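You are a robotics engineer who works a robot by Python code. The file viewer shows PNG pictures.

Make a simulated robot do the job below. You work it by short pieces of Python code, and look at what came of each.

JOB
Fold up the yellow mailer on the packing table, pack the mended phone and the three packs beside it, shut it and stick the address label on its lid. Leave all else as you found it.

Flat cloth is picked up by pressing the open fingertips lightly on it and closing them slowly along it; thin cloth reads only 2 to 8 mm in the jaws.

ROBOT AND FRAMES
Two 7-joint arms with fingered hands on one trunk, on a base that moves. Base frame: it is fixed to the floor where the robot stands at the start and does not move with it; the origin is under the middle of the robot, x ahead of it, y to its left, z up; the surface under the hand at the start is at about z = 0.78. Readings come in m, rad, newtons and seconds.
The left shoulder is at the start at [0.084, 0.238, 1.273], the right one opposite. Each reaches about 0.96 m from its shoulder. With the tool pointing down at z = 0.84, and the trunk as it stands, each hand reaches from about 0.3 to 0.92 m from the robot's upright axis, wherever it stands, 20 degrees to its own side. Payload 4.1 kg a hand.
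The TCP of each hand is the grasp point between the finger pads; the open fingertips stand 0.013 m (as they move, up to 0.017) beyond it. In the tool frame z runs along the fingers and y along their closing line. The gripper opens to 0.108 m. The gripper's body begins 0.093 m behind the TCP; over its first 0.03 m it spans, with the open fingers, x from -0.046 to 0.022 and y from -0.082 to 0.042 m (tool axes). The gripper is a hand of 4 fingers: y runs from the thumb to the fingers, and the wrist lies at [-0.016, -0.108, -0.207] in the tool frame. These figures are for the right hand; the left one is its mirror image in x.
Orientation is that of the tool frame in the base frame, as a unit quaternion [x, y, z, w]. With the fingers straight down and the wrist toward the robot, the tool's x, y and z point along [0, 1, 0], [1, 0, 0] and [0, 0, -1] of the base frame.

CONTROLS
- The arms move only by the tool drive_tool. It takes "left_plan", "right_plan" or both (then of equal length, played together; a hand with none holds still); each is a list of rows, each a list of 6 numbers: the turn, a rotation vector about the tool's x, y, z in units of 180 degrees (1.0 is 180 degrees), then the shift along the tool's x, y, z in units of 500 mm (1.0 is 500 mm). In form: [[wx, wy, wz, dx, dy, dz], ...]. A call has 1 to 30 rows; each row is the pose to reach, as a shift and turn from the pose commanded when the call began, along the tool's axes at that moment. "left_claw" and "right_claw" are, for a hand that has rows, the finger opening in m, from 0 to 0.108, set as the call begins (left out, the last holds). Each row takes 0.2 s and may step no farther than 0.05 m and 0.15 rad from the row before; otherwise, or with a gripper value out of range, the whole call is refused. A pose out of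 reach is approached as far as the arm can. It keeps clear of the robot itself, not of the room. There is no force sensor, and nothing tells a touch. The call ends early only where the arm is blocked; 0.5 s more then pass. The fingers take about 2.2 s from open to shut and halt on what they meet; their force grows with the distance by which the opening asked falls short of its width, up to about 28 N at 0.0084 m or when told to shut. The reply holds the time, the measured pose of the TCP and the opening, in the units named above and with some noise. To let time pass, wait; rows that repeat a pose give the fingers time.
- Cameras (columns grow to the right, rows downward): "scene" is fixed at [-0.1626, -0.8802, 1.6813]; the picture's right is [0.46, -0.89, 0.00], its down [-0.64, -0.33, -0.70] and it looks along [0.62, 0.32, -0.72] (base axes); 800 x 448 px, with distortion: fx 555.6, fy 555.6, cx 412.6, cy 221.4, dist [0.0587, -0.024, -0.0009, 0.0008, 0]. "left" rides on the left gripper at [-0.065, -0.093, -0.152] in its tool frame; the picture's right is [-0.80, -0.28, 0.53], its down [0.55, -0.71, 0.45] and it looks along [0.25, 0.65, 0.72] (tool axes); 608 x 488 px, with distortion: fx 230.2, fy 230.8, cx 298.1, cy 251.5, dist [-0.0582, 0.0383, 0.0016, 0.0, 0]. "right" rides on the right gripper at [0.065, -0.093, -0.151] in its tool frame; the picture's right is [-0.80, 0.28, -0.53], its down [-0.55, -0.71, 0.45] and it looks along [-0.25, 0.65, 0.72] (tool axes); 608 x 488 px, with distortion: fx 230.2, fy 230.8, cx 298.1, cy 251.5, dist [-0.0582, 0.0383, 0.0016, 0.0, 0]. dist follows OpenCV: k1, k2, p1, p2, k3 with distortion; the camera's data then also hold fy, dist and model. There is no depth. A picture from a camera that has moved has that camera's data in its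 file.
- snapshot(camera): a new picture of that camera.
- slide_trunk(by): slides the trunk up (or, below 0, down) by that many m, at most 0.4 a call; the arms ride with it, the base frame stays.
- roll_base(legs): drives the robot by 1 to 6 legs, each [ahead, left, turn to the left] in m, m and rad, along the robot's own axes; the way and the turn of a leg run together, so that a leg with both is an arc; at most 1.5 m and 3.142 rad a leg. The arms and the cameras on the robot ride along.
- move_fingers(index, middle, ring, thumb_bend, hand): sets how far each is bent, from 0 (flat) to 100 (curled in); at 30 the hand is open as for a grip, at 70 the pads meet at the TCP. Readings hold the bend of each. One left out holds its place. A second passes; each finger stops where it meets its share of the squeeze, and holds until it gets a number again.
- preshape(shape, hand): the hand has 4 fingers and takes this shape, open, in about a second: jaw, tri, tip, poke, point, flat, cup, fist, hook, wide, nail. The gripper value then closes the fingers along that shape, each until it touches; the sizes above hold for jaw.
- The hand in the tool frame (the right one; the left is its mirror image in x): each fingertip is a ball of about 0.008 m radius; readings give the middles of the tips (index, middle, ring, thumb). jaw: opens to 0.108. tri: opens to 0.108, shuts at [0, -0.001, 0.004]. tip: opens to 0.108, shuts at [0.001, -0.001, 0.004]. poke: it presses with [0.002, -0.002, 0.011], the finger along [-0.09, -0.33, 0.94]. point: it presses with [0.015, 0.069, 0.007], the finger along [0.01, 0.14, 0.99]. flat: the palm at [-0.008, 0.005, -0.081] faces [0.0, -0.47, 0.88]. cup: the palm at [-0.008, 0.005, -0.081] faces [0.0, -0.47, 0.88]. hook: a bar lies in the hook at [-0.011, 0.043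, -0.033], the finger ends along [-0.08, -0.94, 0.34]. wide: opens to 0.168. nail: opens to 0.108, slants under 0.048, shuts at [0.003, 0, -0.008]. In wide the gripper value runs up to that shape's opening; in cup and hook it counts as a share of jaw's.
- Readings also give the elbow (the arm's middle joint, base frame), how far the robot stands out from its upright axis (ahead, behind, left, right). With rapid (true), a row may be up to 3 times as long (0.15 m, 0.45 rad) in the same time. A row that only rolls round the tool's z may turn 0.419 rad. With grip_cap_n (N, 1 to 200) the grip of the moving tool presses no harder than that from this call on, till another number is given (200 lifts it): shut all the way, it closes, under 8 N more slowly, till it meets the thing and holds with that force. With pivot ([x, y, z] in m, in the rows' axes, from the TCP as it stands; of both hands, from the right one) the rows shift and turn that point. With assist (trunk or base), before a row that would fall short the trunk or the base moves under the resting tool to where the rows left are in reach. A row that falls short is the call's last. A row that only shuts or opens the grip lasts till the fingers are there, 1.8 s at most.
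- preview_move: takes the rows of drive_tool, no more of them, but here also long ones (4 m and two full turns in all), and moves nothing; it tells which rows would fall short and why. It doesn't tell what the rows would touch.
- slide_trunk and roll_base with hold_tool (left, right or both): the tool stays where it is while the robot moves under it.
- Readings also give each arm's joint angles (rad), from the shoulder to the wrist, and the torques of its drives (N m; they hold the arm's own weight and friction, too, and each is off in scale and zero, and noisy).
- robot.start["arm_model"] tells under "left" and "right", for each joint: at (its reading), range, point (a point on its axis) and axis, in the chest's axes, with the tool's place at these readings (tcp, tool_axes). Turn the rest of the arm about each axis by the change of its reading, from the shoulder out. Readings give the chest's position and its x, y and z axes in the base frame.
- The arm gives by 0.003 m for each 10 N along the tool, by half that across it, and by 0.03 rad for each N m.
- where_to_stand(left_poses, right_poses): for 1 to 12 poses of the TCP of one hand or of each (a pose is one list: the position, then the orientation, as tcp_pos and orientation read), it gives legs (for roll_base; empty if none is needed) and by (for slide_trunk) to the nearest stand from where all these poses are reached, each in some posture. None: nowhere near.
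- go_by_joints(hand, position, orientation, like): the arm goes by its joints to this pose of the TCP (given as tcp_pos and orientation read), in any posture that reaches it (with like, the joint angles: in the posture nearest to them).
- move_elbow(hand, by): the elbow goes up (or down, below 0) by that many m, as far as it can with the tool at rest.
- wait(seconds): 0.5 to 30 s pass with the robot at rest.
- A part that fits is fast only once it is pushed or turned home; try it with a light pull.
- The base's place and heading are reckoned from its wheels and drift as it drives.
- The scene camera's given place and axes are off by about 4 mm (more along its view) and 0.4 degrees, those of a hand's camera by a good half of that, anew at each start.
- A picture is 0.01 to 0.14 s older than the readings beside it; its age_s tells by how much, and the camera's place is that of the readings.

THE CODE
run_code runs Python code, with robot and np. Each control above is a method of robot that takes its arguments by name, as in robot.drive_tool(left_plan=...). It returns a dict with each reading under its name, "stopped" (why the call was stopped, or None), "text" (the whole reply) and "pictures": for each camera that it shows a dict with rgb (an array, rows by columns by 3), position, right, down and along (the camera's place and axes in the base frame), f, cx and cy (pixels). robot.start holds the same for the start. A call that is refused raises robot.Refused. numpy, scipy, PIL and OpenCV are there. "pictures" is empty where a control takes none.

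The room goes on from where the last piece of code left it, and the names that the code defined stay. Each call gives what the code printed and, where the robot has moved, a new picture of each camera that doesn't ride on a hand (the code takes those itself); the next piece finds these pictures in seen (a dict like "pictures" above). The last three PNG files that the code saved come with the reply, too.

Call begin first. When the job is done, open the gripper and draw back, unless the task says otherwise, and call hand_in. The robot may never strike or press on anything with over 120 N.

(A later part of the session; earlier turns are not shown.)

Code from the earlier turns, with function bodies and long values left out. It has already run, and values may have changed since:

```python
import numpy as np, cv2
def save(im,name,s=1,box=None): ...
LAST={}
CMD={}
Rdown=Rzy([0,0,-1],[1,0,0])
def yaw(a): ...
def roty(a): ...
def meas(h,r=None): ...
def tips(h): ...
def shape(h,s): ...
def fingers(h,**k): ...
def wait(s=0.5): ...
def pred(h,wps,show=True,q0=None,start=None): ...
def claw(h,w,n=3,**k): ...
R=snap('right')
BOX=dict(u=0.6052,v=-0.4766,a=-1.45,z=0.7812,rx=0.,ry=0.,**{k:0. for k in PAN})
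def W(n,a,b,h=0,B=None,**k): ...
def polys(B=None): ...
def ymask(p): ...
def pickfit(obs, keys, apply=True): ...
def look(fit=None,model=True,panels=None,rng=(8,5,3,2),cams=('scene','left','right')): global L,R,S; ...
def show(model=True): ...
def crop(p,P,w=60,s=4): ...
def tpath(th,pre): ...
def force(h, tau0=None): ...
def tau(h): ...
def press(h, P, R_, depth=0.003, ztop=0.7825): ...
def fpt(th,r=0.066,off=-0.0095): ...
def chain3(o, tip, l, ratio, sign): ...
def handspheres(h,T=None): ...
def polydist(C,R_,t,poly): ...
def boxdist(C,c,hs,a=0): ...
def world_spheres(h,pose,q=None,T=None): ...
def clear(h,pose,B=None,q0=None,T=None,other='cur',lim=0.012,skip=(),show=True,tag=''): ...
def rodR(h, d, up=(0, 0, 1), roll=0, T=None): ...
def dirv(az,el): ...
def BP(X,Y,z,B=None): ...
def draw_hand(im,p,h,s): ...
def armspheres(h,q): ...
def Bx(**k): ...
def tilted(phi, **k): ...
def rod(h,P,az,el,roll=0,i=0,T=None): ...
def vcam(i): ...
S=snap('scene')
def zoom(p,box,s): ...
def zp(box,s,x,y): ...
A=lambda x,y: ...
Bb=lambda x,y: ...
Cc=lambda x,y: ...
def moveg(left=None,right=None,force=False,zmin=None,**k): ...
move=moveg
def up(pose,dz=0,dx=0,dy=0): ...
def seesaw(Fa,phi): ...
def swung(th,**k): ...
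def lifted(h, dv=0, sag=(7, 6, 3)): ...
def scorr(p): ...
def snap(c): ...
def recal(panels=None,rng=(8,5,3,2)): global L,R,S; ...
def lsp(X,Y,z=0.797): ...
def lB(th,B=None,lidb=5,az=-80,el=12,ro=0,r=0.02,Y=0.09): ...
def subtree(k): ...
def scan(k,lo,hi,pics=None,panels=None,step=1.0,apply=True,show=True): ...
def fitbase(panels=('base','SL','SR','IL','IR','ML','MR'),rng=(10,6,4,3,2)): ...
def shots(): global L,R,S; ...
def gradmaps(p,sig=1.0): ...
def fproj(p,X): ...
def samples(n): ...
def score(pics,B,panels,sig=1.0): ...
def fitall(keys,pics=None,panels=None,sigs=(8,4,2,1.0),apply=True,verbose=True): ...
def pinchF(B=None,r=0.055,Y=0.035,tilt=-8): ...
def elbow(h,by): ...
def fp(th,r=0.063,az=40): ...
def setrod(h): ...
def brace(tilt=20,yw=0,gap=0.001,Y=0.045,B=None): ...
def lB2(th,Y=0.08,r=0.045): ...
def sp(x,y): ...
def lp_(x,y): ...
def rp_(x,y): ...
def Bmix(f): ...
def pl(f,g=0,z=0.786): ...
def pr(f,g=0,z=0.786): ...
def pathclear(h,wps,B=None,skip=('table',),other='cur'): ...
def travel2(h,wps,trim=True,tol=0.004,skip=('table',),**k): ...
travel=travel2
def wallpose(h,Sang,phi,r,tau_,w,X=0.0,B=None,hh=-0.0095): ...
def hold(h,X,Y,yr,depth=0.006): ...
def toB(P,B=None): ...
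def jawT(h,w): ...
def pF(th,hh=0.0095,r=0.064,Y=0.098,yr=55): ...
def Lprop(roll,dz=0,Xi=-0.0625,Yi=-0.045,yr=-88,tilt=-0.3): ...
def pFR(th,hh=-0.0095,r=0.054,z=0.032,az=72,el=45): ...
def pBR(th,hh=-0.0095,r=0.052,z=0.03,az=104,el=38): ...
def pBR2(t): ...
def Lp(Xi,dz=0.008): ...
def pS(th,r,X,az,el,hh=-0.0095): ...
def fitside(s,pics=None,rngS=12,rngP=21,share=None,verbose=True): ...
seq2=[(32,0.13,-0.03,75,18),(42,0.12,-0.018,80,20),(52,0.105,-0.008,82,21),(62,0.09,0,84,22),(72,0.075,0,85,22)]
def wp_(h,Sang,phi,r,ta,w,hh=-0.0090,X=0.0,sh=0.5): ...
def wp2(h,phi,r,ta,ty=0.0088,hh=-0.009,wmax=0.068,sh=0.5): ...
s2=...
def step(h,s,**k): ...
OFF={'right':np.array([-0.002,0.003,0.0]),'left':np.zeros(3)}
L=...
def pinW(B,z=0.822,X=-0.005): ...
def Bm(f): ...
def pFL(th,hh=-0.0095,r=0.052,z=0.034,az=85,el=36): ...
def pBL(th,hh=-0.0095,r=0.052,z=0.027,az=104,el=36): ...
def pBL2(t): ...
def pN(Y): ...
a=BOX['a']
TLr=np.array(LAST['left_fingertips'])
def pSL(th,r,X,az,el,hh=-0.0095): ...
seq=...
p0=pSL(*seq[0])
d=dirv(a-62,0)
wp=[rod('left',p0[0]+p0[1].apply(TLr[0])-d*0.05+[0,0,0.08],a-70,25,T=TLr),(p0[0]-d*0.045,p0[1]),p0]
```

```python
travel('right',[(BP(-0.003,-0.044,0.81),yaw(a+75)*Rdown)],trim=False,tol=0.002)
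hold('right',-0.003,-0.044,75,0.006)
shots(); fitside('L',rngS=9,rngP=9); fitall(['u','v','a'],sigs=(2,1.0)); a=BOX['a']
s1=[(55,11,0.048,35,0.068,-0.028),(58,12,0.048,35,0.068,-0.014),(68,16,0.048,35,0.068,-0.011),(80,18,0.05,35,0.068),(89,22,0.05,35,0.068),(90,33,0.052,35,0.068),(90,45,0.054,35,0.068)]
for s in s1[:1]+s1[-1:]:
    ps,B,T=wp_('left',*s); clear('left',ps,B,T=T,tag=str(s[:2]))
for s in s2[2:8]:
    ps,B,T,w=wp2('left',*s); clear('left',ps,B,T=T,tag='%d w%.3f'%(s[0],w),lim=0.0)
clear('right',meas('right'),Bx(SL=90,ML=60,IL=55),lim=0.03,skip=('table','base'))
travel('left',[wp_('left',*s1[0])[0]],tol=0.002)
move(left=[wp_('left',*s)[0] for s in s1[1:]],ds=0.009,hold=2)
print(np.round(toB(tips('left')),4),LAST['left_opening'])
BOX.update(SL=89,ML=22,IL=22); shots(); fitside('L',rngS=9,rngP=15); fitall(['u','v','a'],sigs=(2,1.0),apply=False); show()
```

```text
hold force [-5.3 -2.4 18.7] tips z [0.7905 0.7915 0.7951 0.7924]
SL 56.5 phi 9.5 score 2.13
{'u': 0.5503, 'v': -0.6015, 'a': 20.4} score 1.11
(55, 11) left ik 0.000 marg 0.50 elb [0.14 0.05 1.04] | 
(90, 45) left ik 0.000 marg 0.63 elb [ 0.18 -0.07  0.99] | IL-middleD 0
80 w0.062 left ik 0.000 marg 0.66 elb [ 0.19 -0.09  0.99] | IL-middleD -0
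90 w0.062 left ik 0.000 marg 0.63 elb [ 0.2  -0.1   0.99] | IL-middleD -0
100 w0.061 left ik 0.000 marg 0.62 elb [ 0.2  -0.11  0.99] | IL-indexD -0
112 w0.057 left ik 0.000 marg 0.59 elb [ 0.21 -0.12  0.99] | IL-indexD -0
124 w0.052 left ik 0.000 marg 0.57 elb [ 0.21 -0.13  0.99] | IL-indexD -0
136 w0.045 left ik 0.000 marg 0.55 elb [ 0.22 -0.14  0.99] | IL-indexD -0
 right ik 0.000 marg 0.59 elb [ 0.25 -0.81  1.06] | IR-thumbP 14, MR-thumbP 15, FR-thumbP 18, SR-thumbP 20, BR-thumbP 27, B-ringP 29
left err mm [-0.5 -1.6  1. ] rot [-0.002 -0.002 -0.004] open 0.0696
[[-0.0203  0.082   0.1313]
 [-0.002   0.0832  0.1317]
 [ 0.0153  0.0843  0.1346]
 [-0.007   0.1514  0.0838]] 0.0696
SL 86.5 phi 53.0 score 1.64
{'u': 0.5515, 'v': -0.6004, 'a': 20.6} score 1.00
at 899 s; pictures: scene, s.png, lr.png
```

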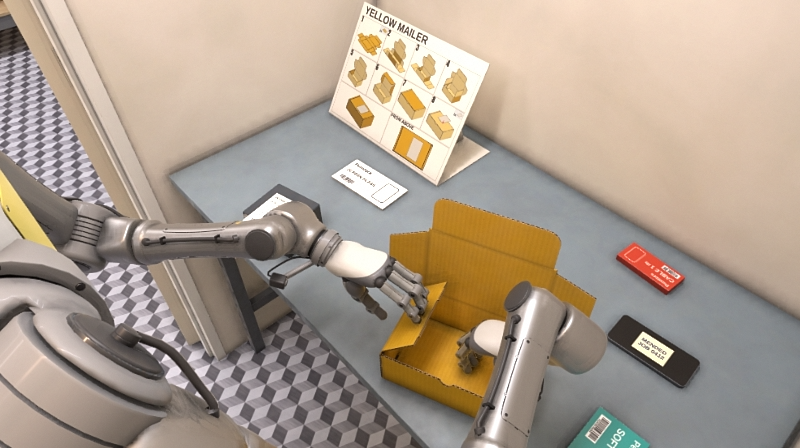

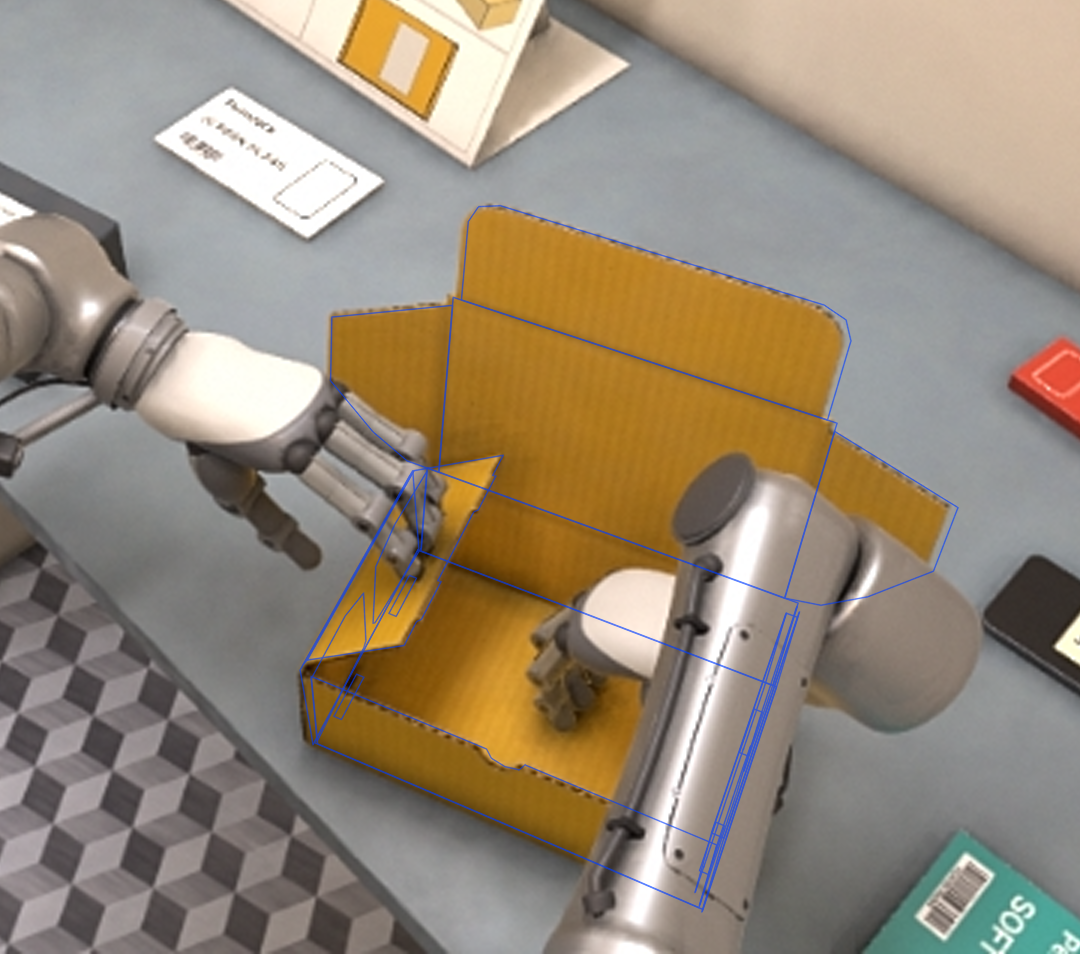

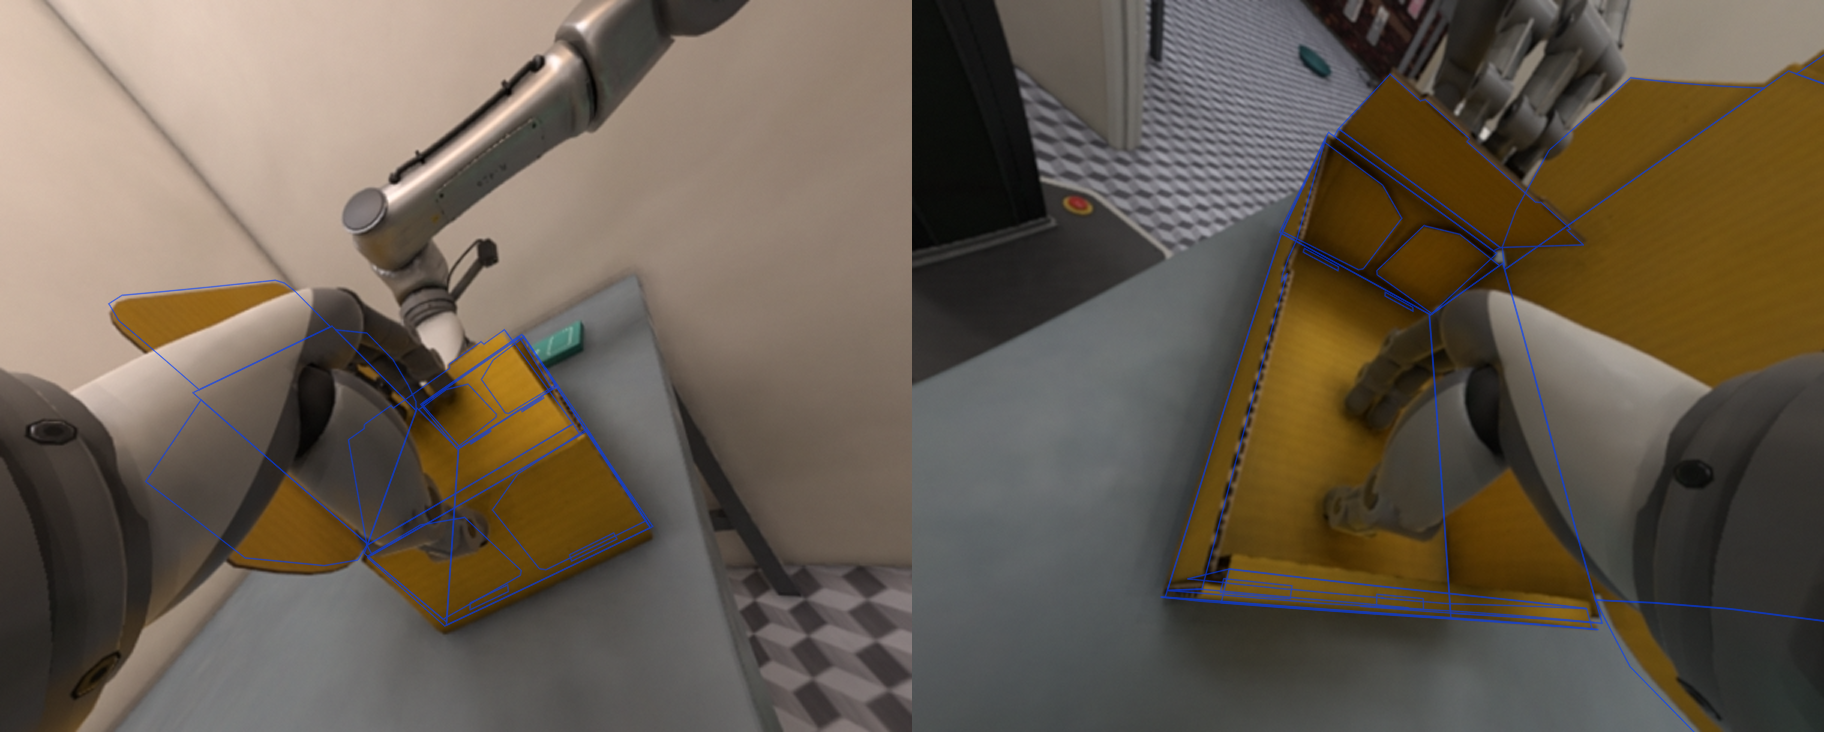

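```python
BOX.update(SL=90,ML=26,IL=22)
fitall(['u','v','a'],pics=[S,L],sigs=(4,2,1.0)); a=BOX['a']; print(np.round(toB(tips('left')),4))
OFF['left']=np.array([0.0005,0.0015,-0.001])
for s in s2[:5]: step('left',s,ty=0.0098,sh=0.6)
BOX.update(SL=89,ML=60,IL=40); shots(); fitside('L',rngS=9,rngP=15,share=0.6); fitall(['u','v','a'],pics=[S,L],sigs=(2,1.0),apply=False); show()
```

```text
{'u': 0.5499, 'v': -0.5964, 'a': 20.1} score 0.71
[[-0.022   0.077   0.1313]
 [-0.0037  0.0783  0.1317]
 [ 0.0136  0.0795  0.1346]
 [-0.0091  0.1465  0.0838]]
58 w 0.052 open 0.0488 mid [0.0001 0.0746 0.12  ] thumb [-0.0065  0.1284  0.0841] err [-0.4 -1.2  0.3]
70 w 0.061 open 0.0633 mid [-0.0015  0.0615  0.1139] thumb [-0.0084  0.1279  0.0688] err [ 1.3  1.2 -0.8]
80 w 0.064 open 0.0634 mid [0.0013 0.0606 0.1038] thumb [-0.0034  0.1284  0.0624] err [-2.3 -0.6 -2. ]
90 w 0.064 open 0.0629 mid [-0.0001  0.0575  0.0916] thumb [-0.0054  0.1275  0.0555] err [-0.6  0.7 -0.4]
100 w 0.063 open 0.0633 mid [-0.0013  0.0561  0.0818] thumb [-0.0069  0.128   0.0497] err [ 0.6  1.1 -0.8]
SL 90.5 phi 99.5 score 1.65
{'u': 0.5498, 'v': -0.5972, 'a': 20.1} score 0.76
at 904 s; pictures: scene, s.png, lr.png
```

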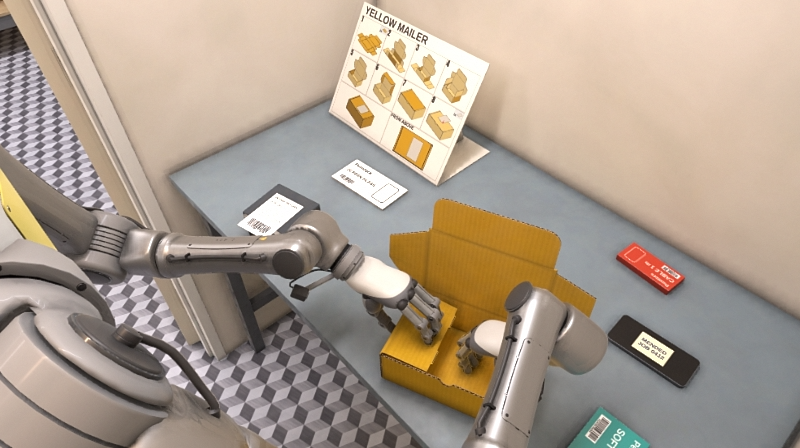

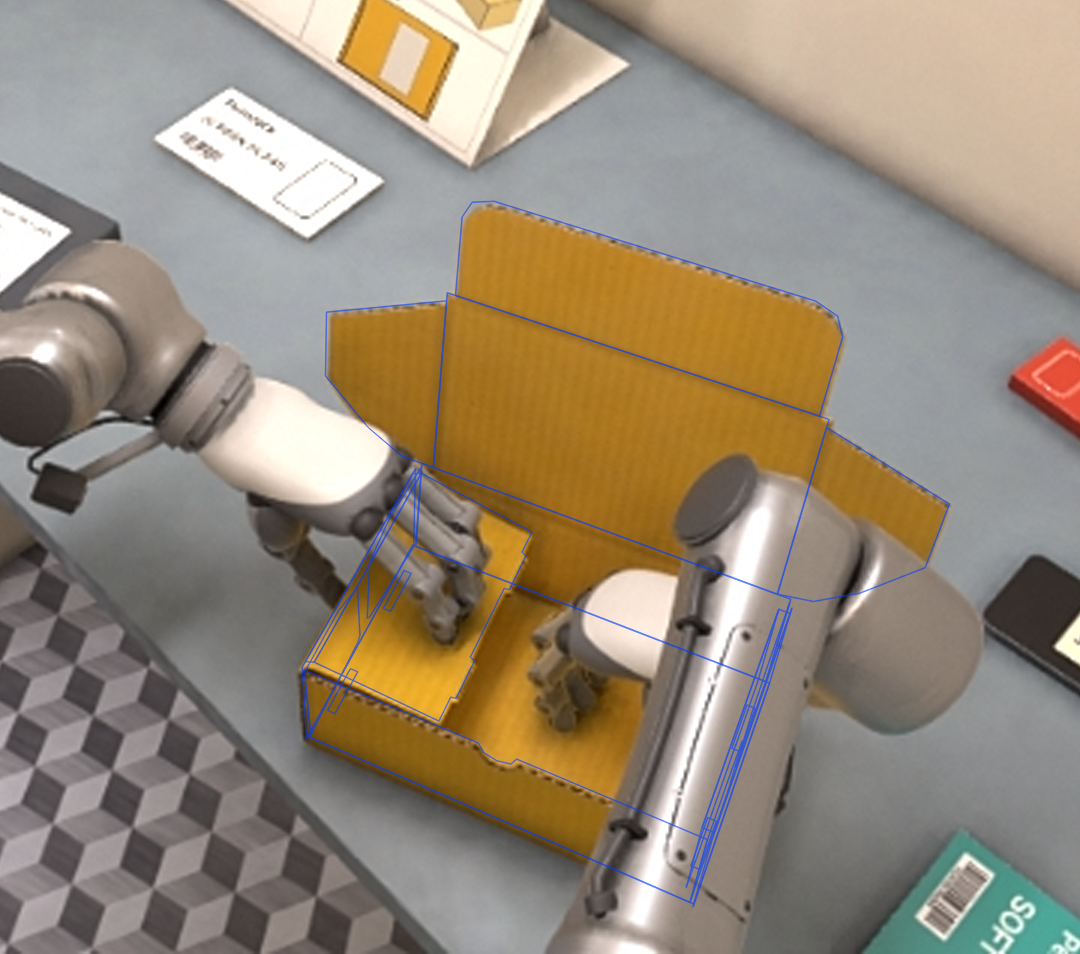

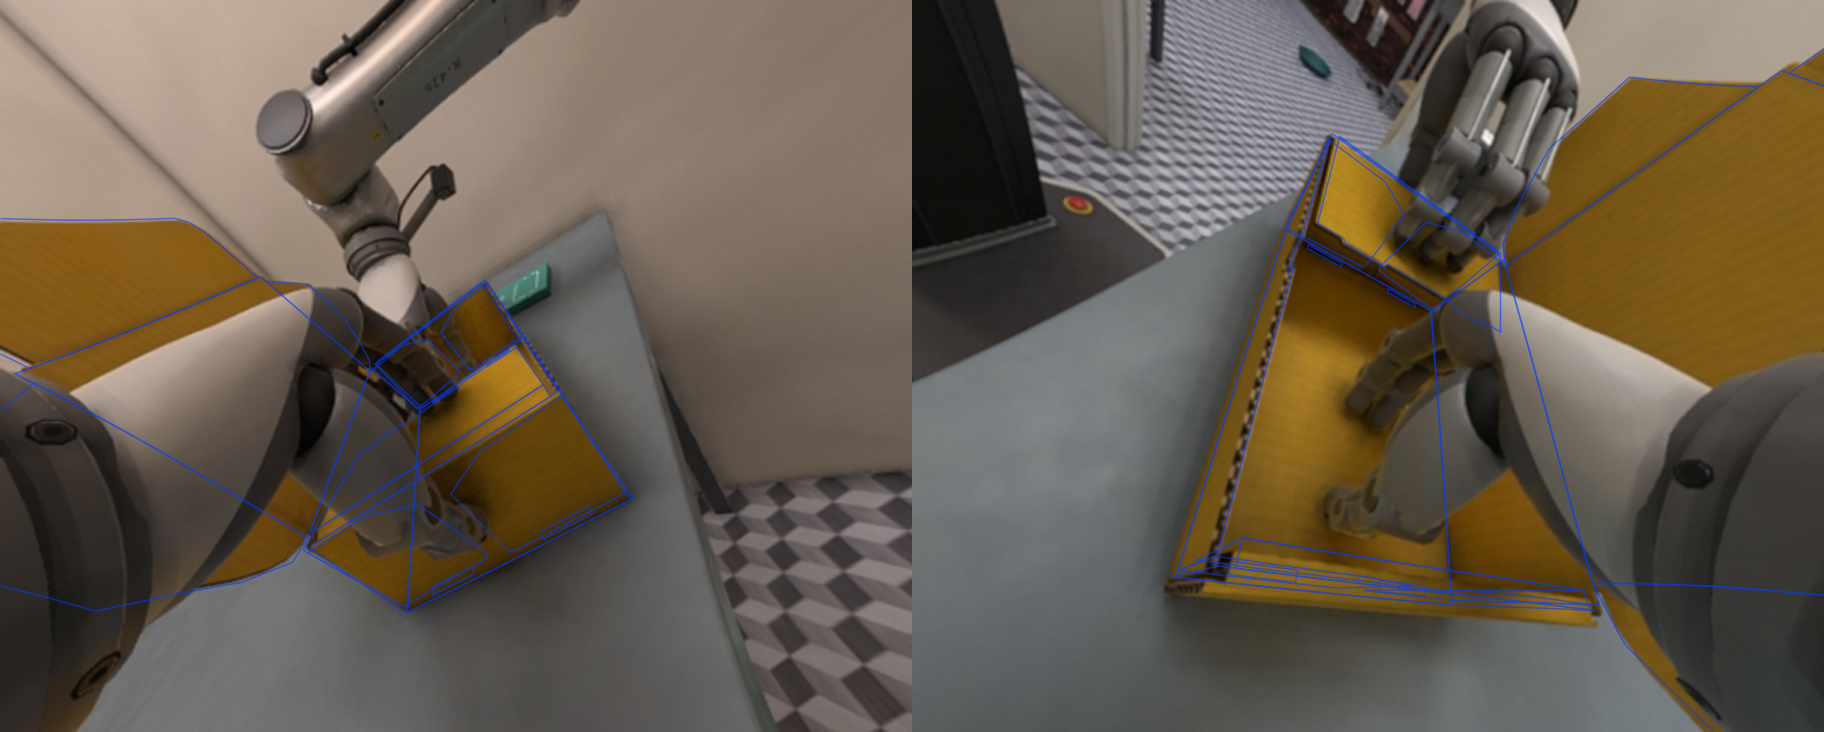

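```python
for s in s2[5:9]: step('left',s,ty=0.0098,sh=0.6)
R1=snap('right')
for s in s2[9:]: step('left',s,ty=0.0098,sh=0.55)
R2=snap('right'); claw('left',0.002,4,grip_cap_n=20); print(LAST['left_opening'],np.round(toB(tips('left')),4)); wait(2)
BOX.update(SL=90,ML=90,IL=90); shots()
save(np.hstack([zoom(p,(240,80,400,240),4) for p in (R1,R2,R)]),'z'); show()
```

```text
112 w 0.059 open 0.0538 mid [-0.0014  0.0598  0.0699] thumb [-0.008   0.1266  0.0465] err [ 1.2 -0.3 -0.5]
124 w 0.054 open 0.0539 mid [-0.0014  0.0586  0.0571] thumb [-0.0078  0.1269  0.0381] err [0.4 1.6 1.5]
136 w 0.047 open 0.0443 mid [-0.0005  0.0682  0.0459] thumb [-0.0079  0.126   0.034 ] err [-0.3 -0.8  1. ]
146 w 0.040 open 0.0374 mid [0.0002 0.0739 0.0397] thumb [-0.008   0.1249  0.0321] err [-1.1 -0.  -0.7]
156 w 0.032 open 0.0288 mid [0.0002 0.0832 0.0337] thumb [-0.0093  0.1215  0.0304] err [-0.2  0.3 -0. ]
165 w 0.024 open 0.0262 mid [-0.0002  0.0865  0.0308] thumb [-0.0102  0.1232  0.0294] err [-0.3  1.2 -1.9]
173 w 0.016 open 0.0235 mid [0.0003 0.087  0.0299] thumb [-0.0096  0.1228  0.0297] err [-1.7  4.1 -3.5]
180 w 0.010 open 0.0239 mid [-0.0021  0.0885  0.0287] thumb [-0.0117  0.1244  0.0294] err [-0.1  6.4 -3.8]
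0.0245 [[-0.0215  0.0881  0.0277]
 [-0.003   0.0885  0.0293]
 [ 0.015   0.0886  0.0323]
 [-0.0116  0.1246  0.0293]]
at 917 s; pictures: scene, z.png, s.png, lr.png
```

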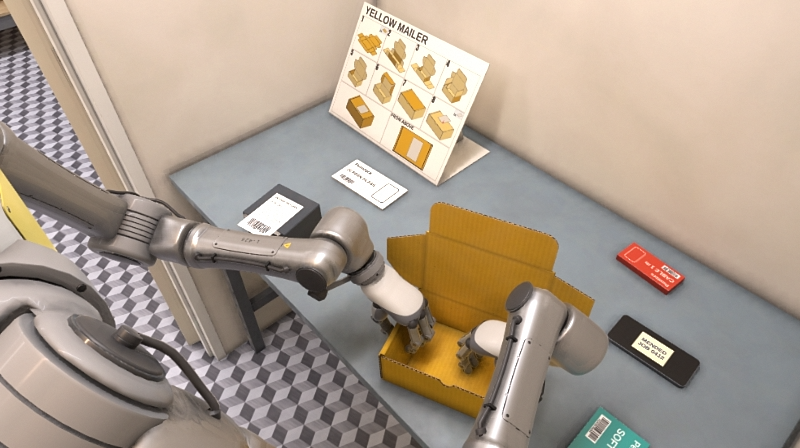

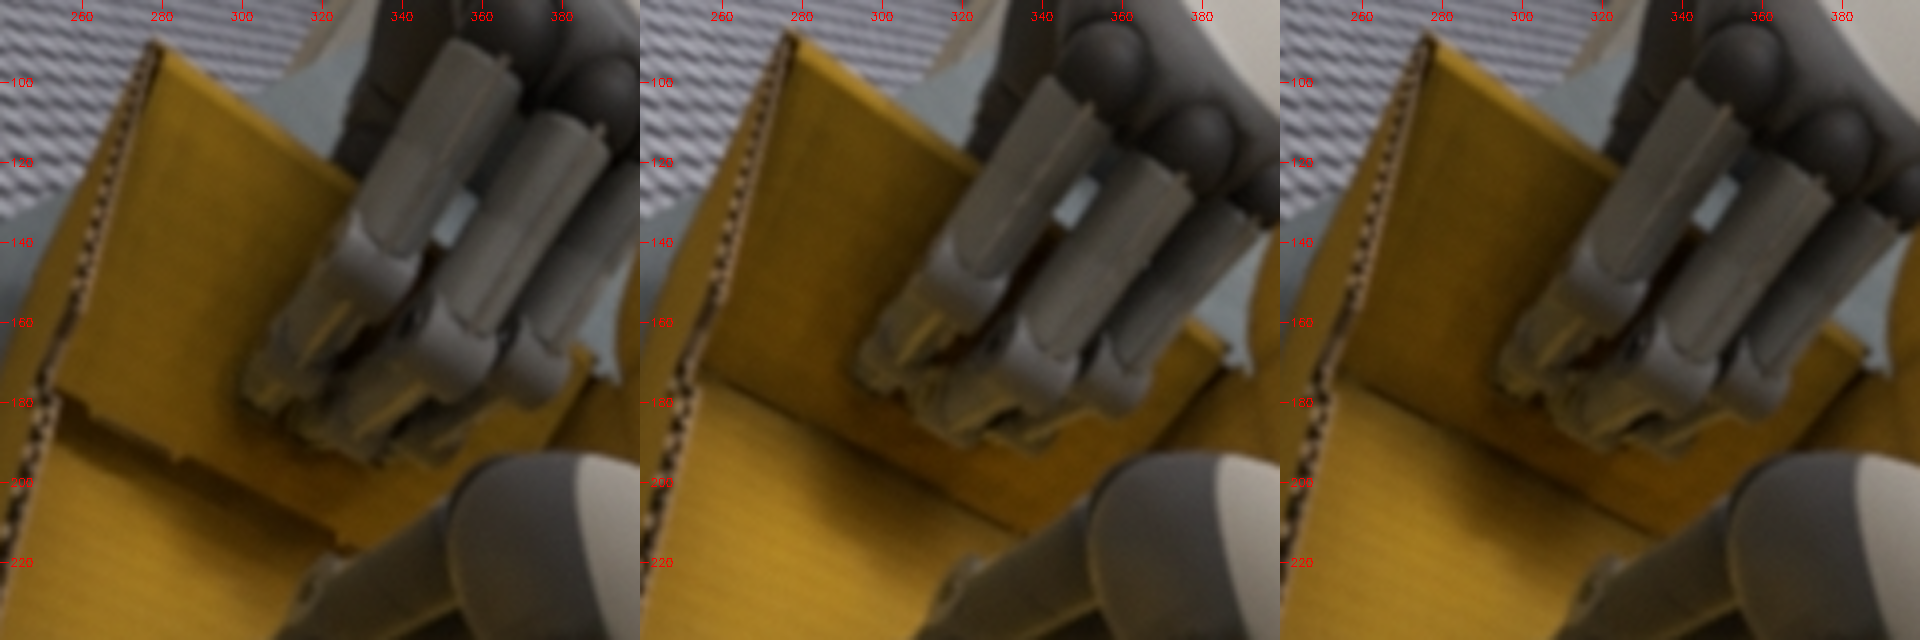

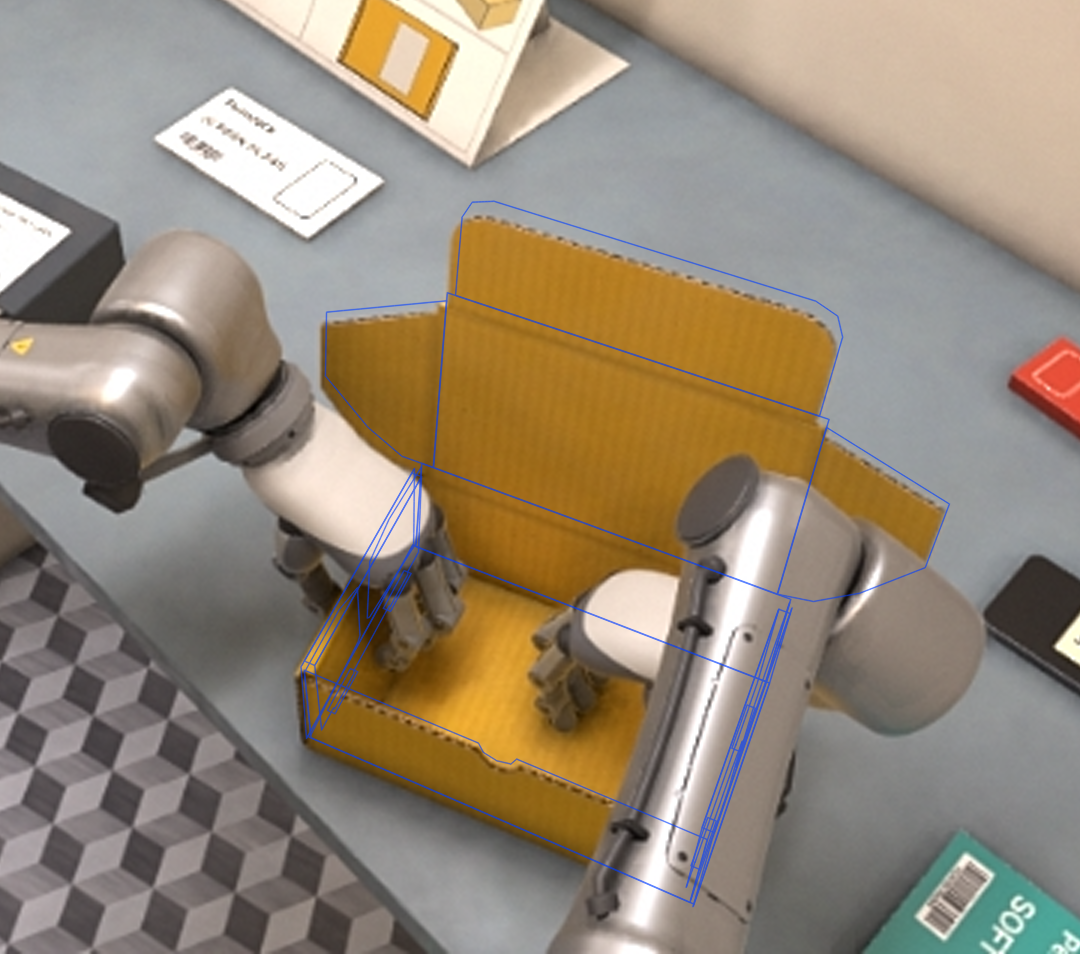

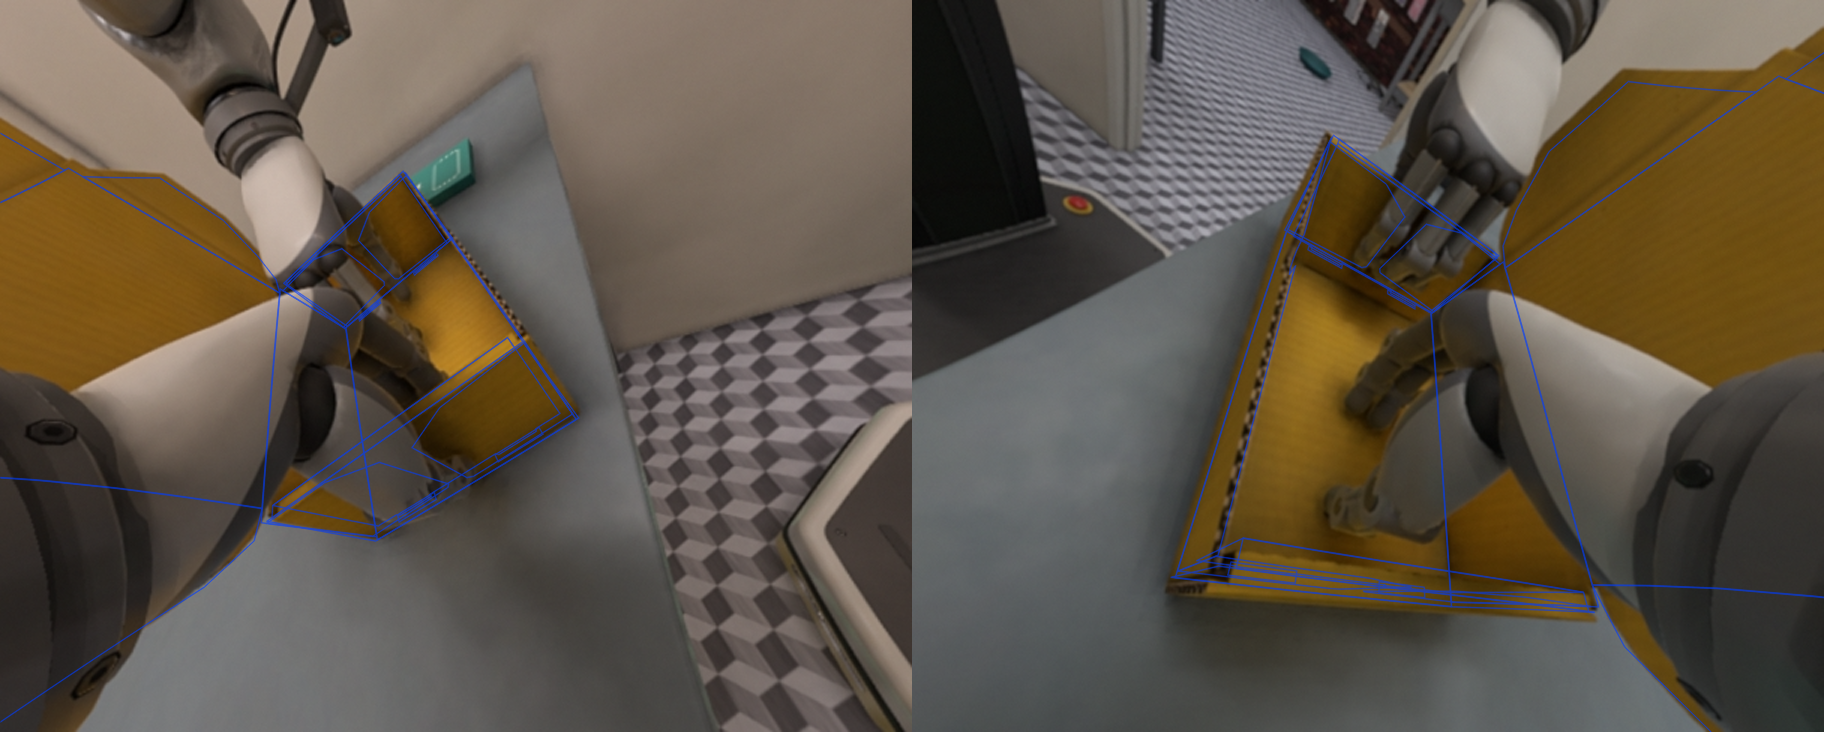

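```python
print(OFF['left'],np.round((meas('left')[0]-CMD['left'][0])*1000,1),np.round((meas('left')[1]*CMD['left'][1].inv()).as_rotvec(),3))
save(np.hstack([zoom(L,(290,190,400,300),8),zoom(S,(365,300,475,410),8)]),'z1'); save(zoom(R,(240,70,420,230),6),'z2')
```

```text
[-0.0009  0.005  -0.005 ] [  0.6 -10.5   7.9] [-0.023 -0.014 -0.01 ]
at 917 s; pictures: z1.png, z2.png
```

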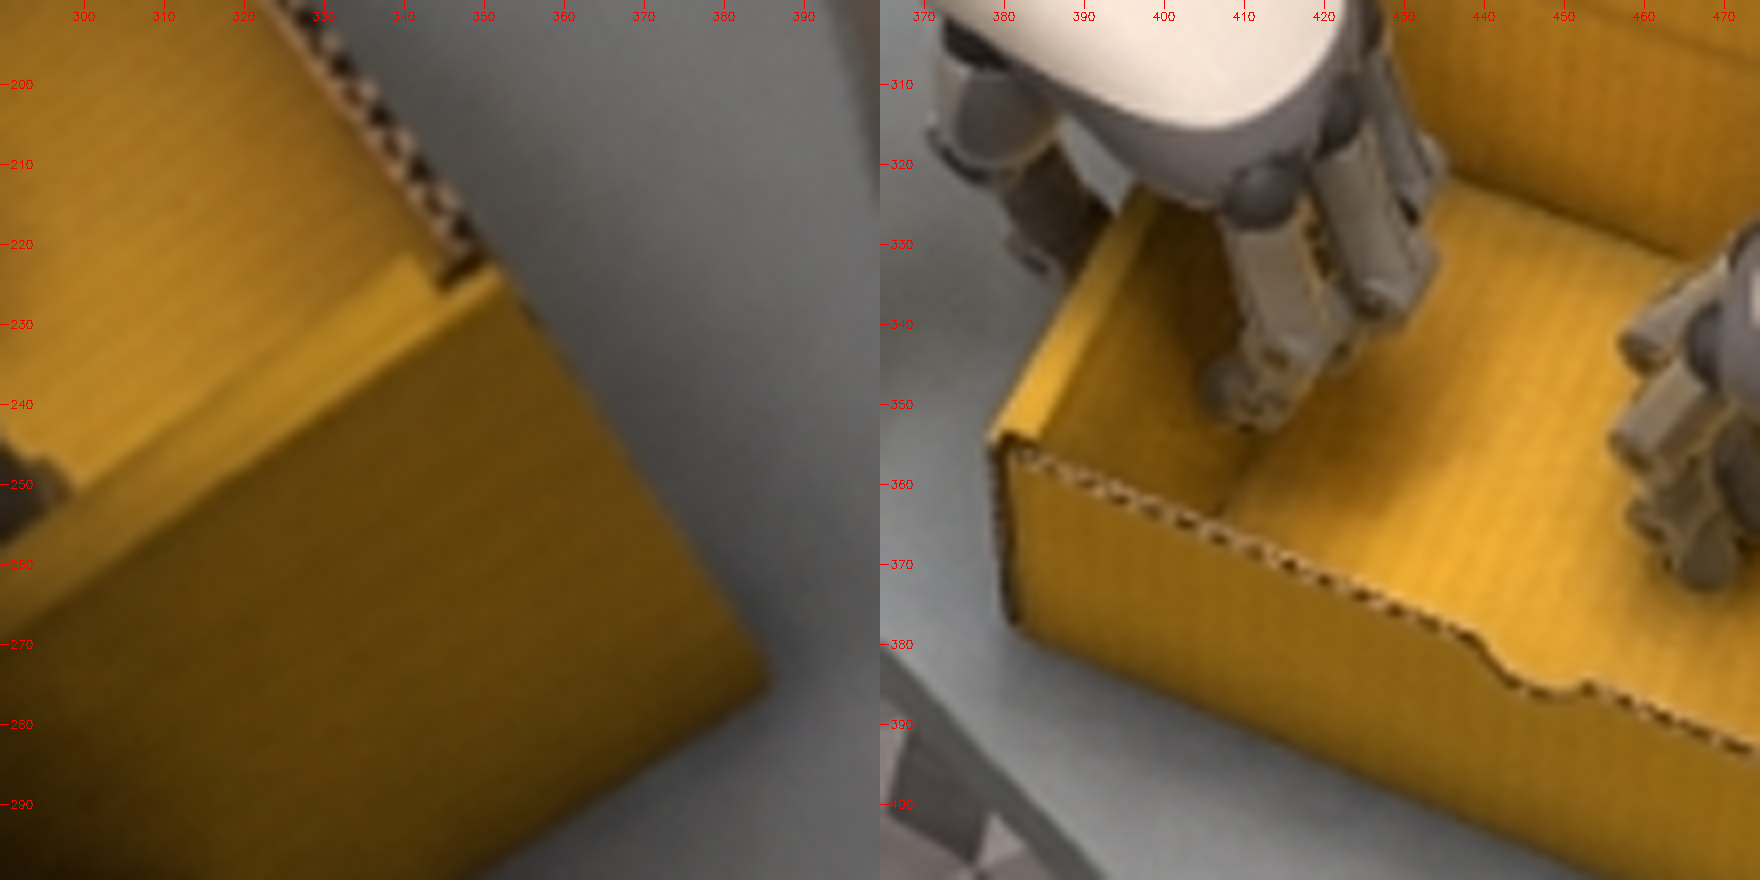

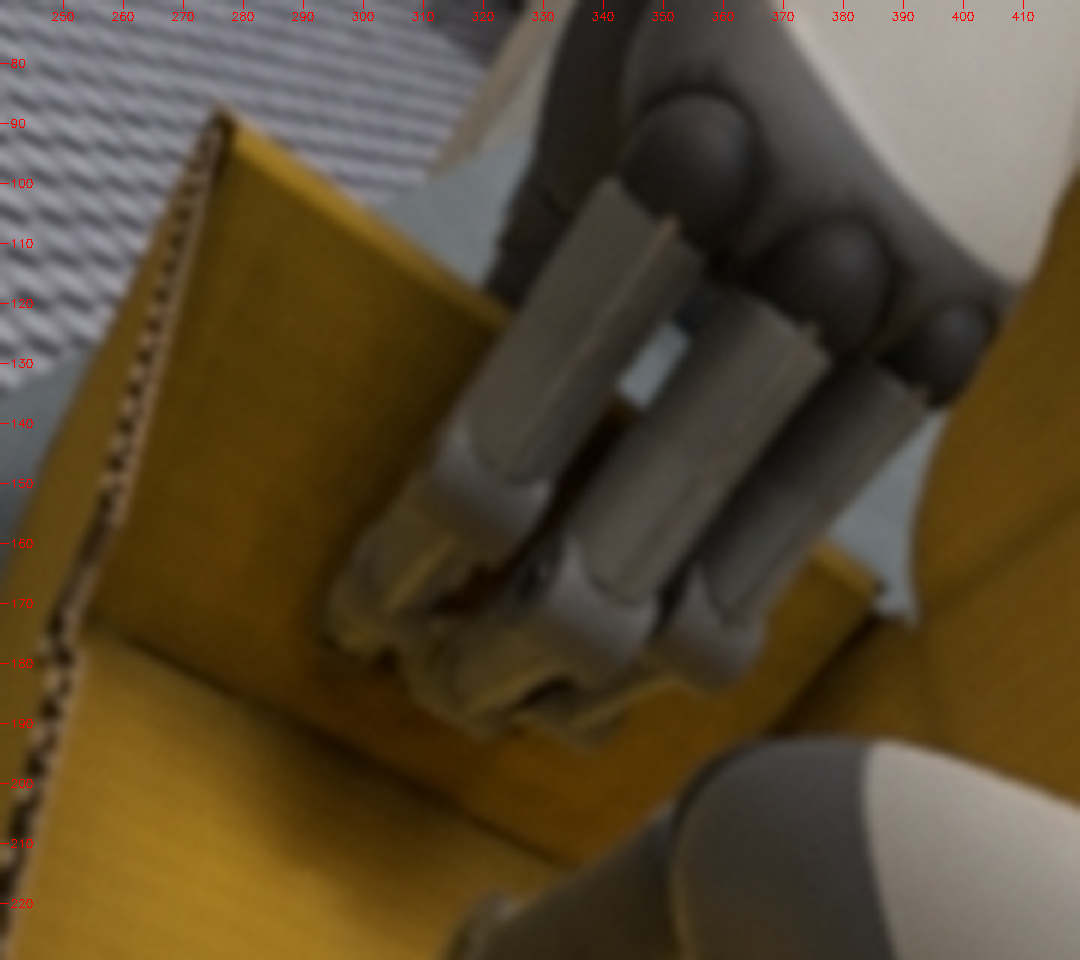

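```python
m=meas('left'); print(toB(m[0]))
tg=(BP(-0.011,0.112,m[0][2]+0.003),yaw(a-90)*Rdown)
move(left=tg,ds=0.003,hold=3,quiet=True); print(LAST['left_opening'],np.round(toB(tips('left')),4),np.round((meas('left')[0]-CMD['left'][0])*1000,1))
if LAST['left_opening']>0.017:
    move(left=up(tg,0.004),ds=0.002,hold=3,quiet=True); print(LAST['left_opening'],np.round(toB(tips('left')),4),np.round((meas('left')[0]-CMD['left'][0])*1000,1))
shots(); save(np.hstack([zoom(R,(240,80,400,240),5),zoom(S,(365,300,465,400),8)]),'z')
```

```text
[-0.0124  0.1097  0.0318]
0.0223 [[-0.0194  0.0914  0.0317]
 [-0.0009  0.0902  0.0329]
 [ 0.016   0.0917  0.0357]
 [-0.0111  0.1251  0.0334]] [ 0.4 -1.8  0.5]
0.0193 [[-0.0197  0.0921  0.0349]
 [-0.0017  0.0921  0.0361]
 [ 0.0162  0.0925  0.0397]
 [-0.0093  0.1241  0.0371]] [ 1.4 -1.9  0.5]
at 921 s; pictures: scene, z.png
```

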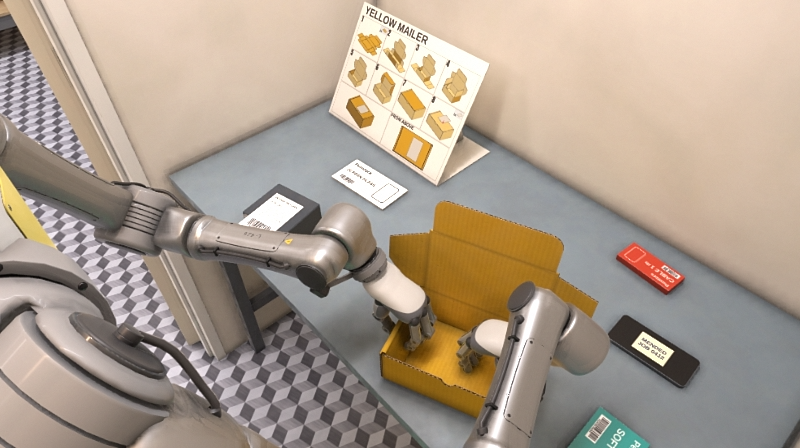

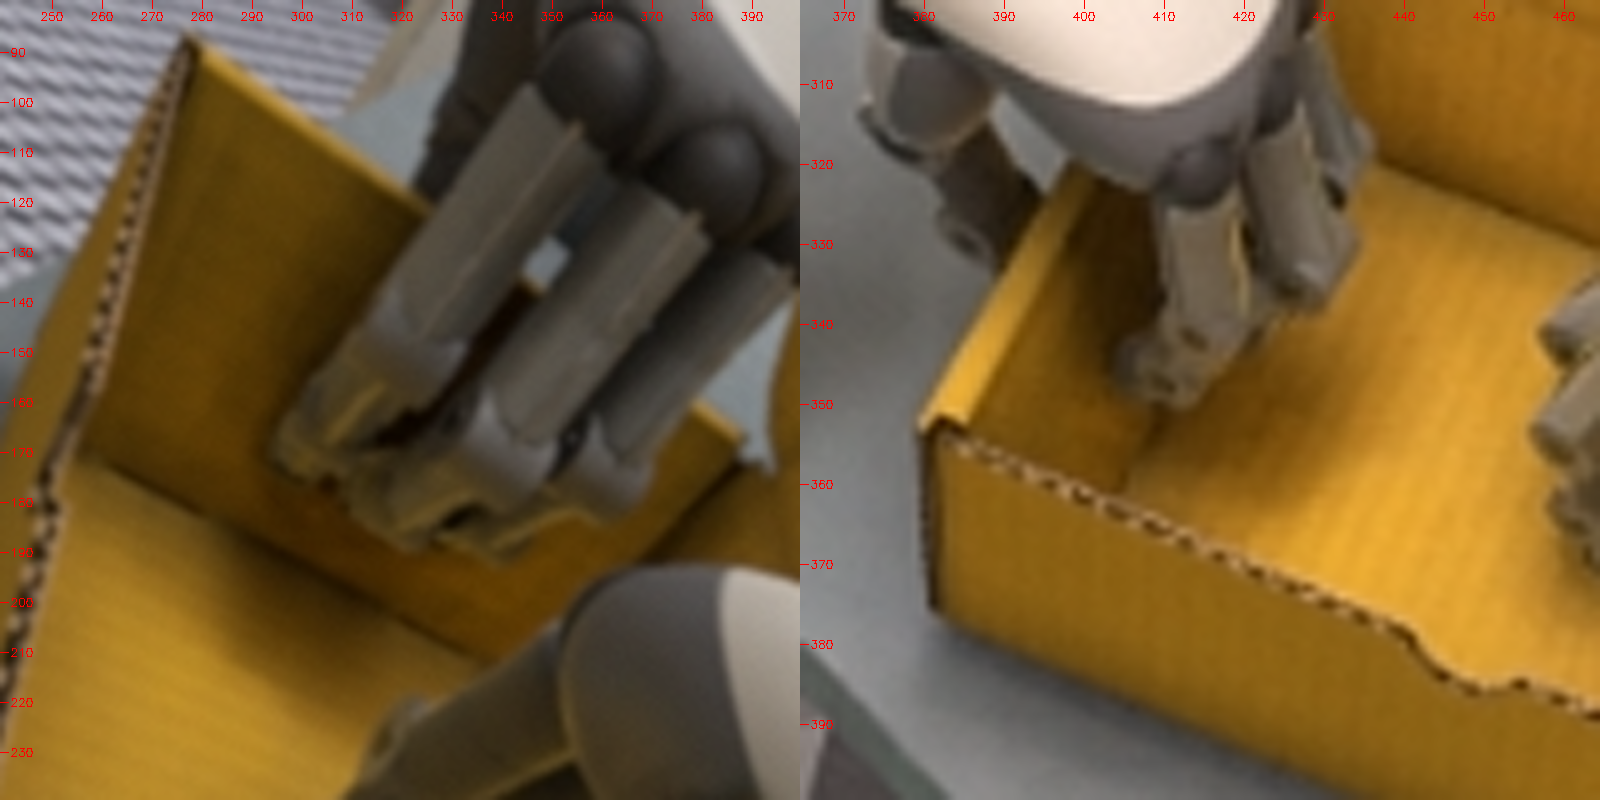

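```python
for ta,Y,z in ((5,0.1125,0.8175),(10,0.1135,0.8165),(15,0.1145,0.816)):
    move(left=(BP(-0.011,Y,z),yaw(a-90)*roty(-ta)*Rdown),ds=0.002,dr=0.025,hold=3,quiet=True,lc=0.0,grip_cap_n=200)
    print(ta,LAST['left_opening'],np.round(toB(tips('left')),4)[[1,3]].tolist(),np.round((meas('left')[0]-CMD['left'][0])*1000,1))
    if LAST['left_opening']<0.011: break
shots(); save(np.hstack([zoom(R,(240,80,400,240),5),zoom(S,(365,300,465,400),8)]),'z')
```

```text
5 0.0112 [[-0.0012, 0.0997, 0.0361], [-0.012, 0.1196, 0.037]] [ 0.1 -1.3  1.6]
10 0.0111 [[-0.0024, 0.1006, 0.0364], [-0.0132, 0.1205, 0.0356]] [-1.  -1.6  1.9]
15 0.0111 [[-0.0024, 0.101, 0.0364], [-0.013, 0.1209, 0.0338]] [-0.7 -2.1  1.3]
at 927 s; pictures: scene, z.png
```

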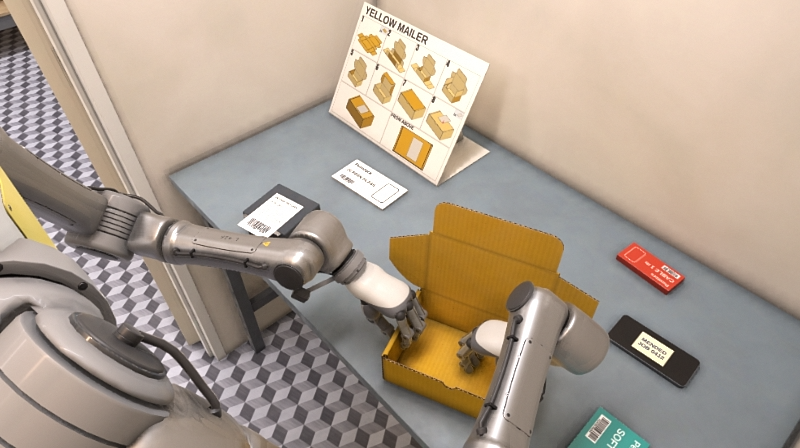

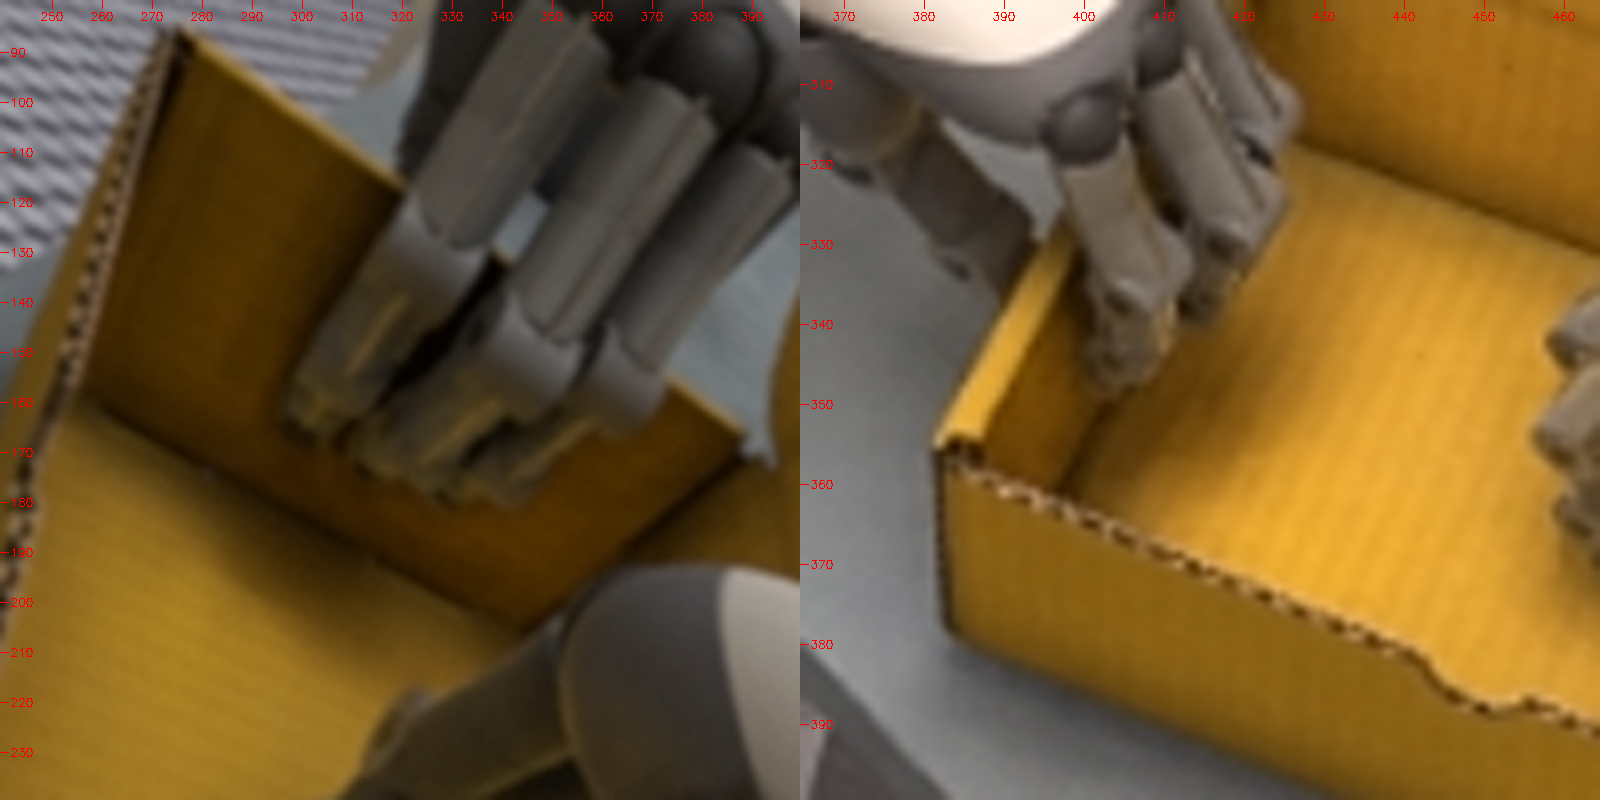

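```python
move(left=(BP(-0.011,0.1125,0.8155),yaw(a-90)*roty(-4)*Rdown),ds=0.002,dr=0.03,hold=4,quiet=True,grip_cap_n=18)
print(LAST['left_opening'],np.round(toB(tips('left')),4)[[1,3]].tolist()); wait(2); R1=snap('right')
claw('left',0.02,3); claw('left',0.045,5); wait(1.0); R2=snap('right')
move(left=(BP(-0.011,0.115,0.90),yaw(a-90)*Rdown),ds=0.015,quiet=True,hold=2)
shots(); save(np.hstack([zoom(p,(240,80,400,240),4) for p in (R1,R2,R)]),'z'); fitall(['u','v','a','B','F'],sigs=(4,2,1.0)); show()
```

```text
0.011 [[-0.0033, 0.0984, 0.0346], [-0.0133, 0.1197, 0.0331]]
{'u': 0.5486, 'v': -0.6035, 'a': 21.2, 'B': 85.7, 'F': 89.4} score 0.97
at 943 s; pictures: scene, z.png, s.png, lr.png
```

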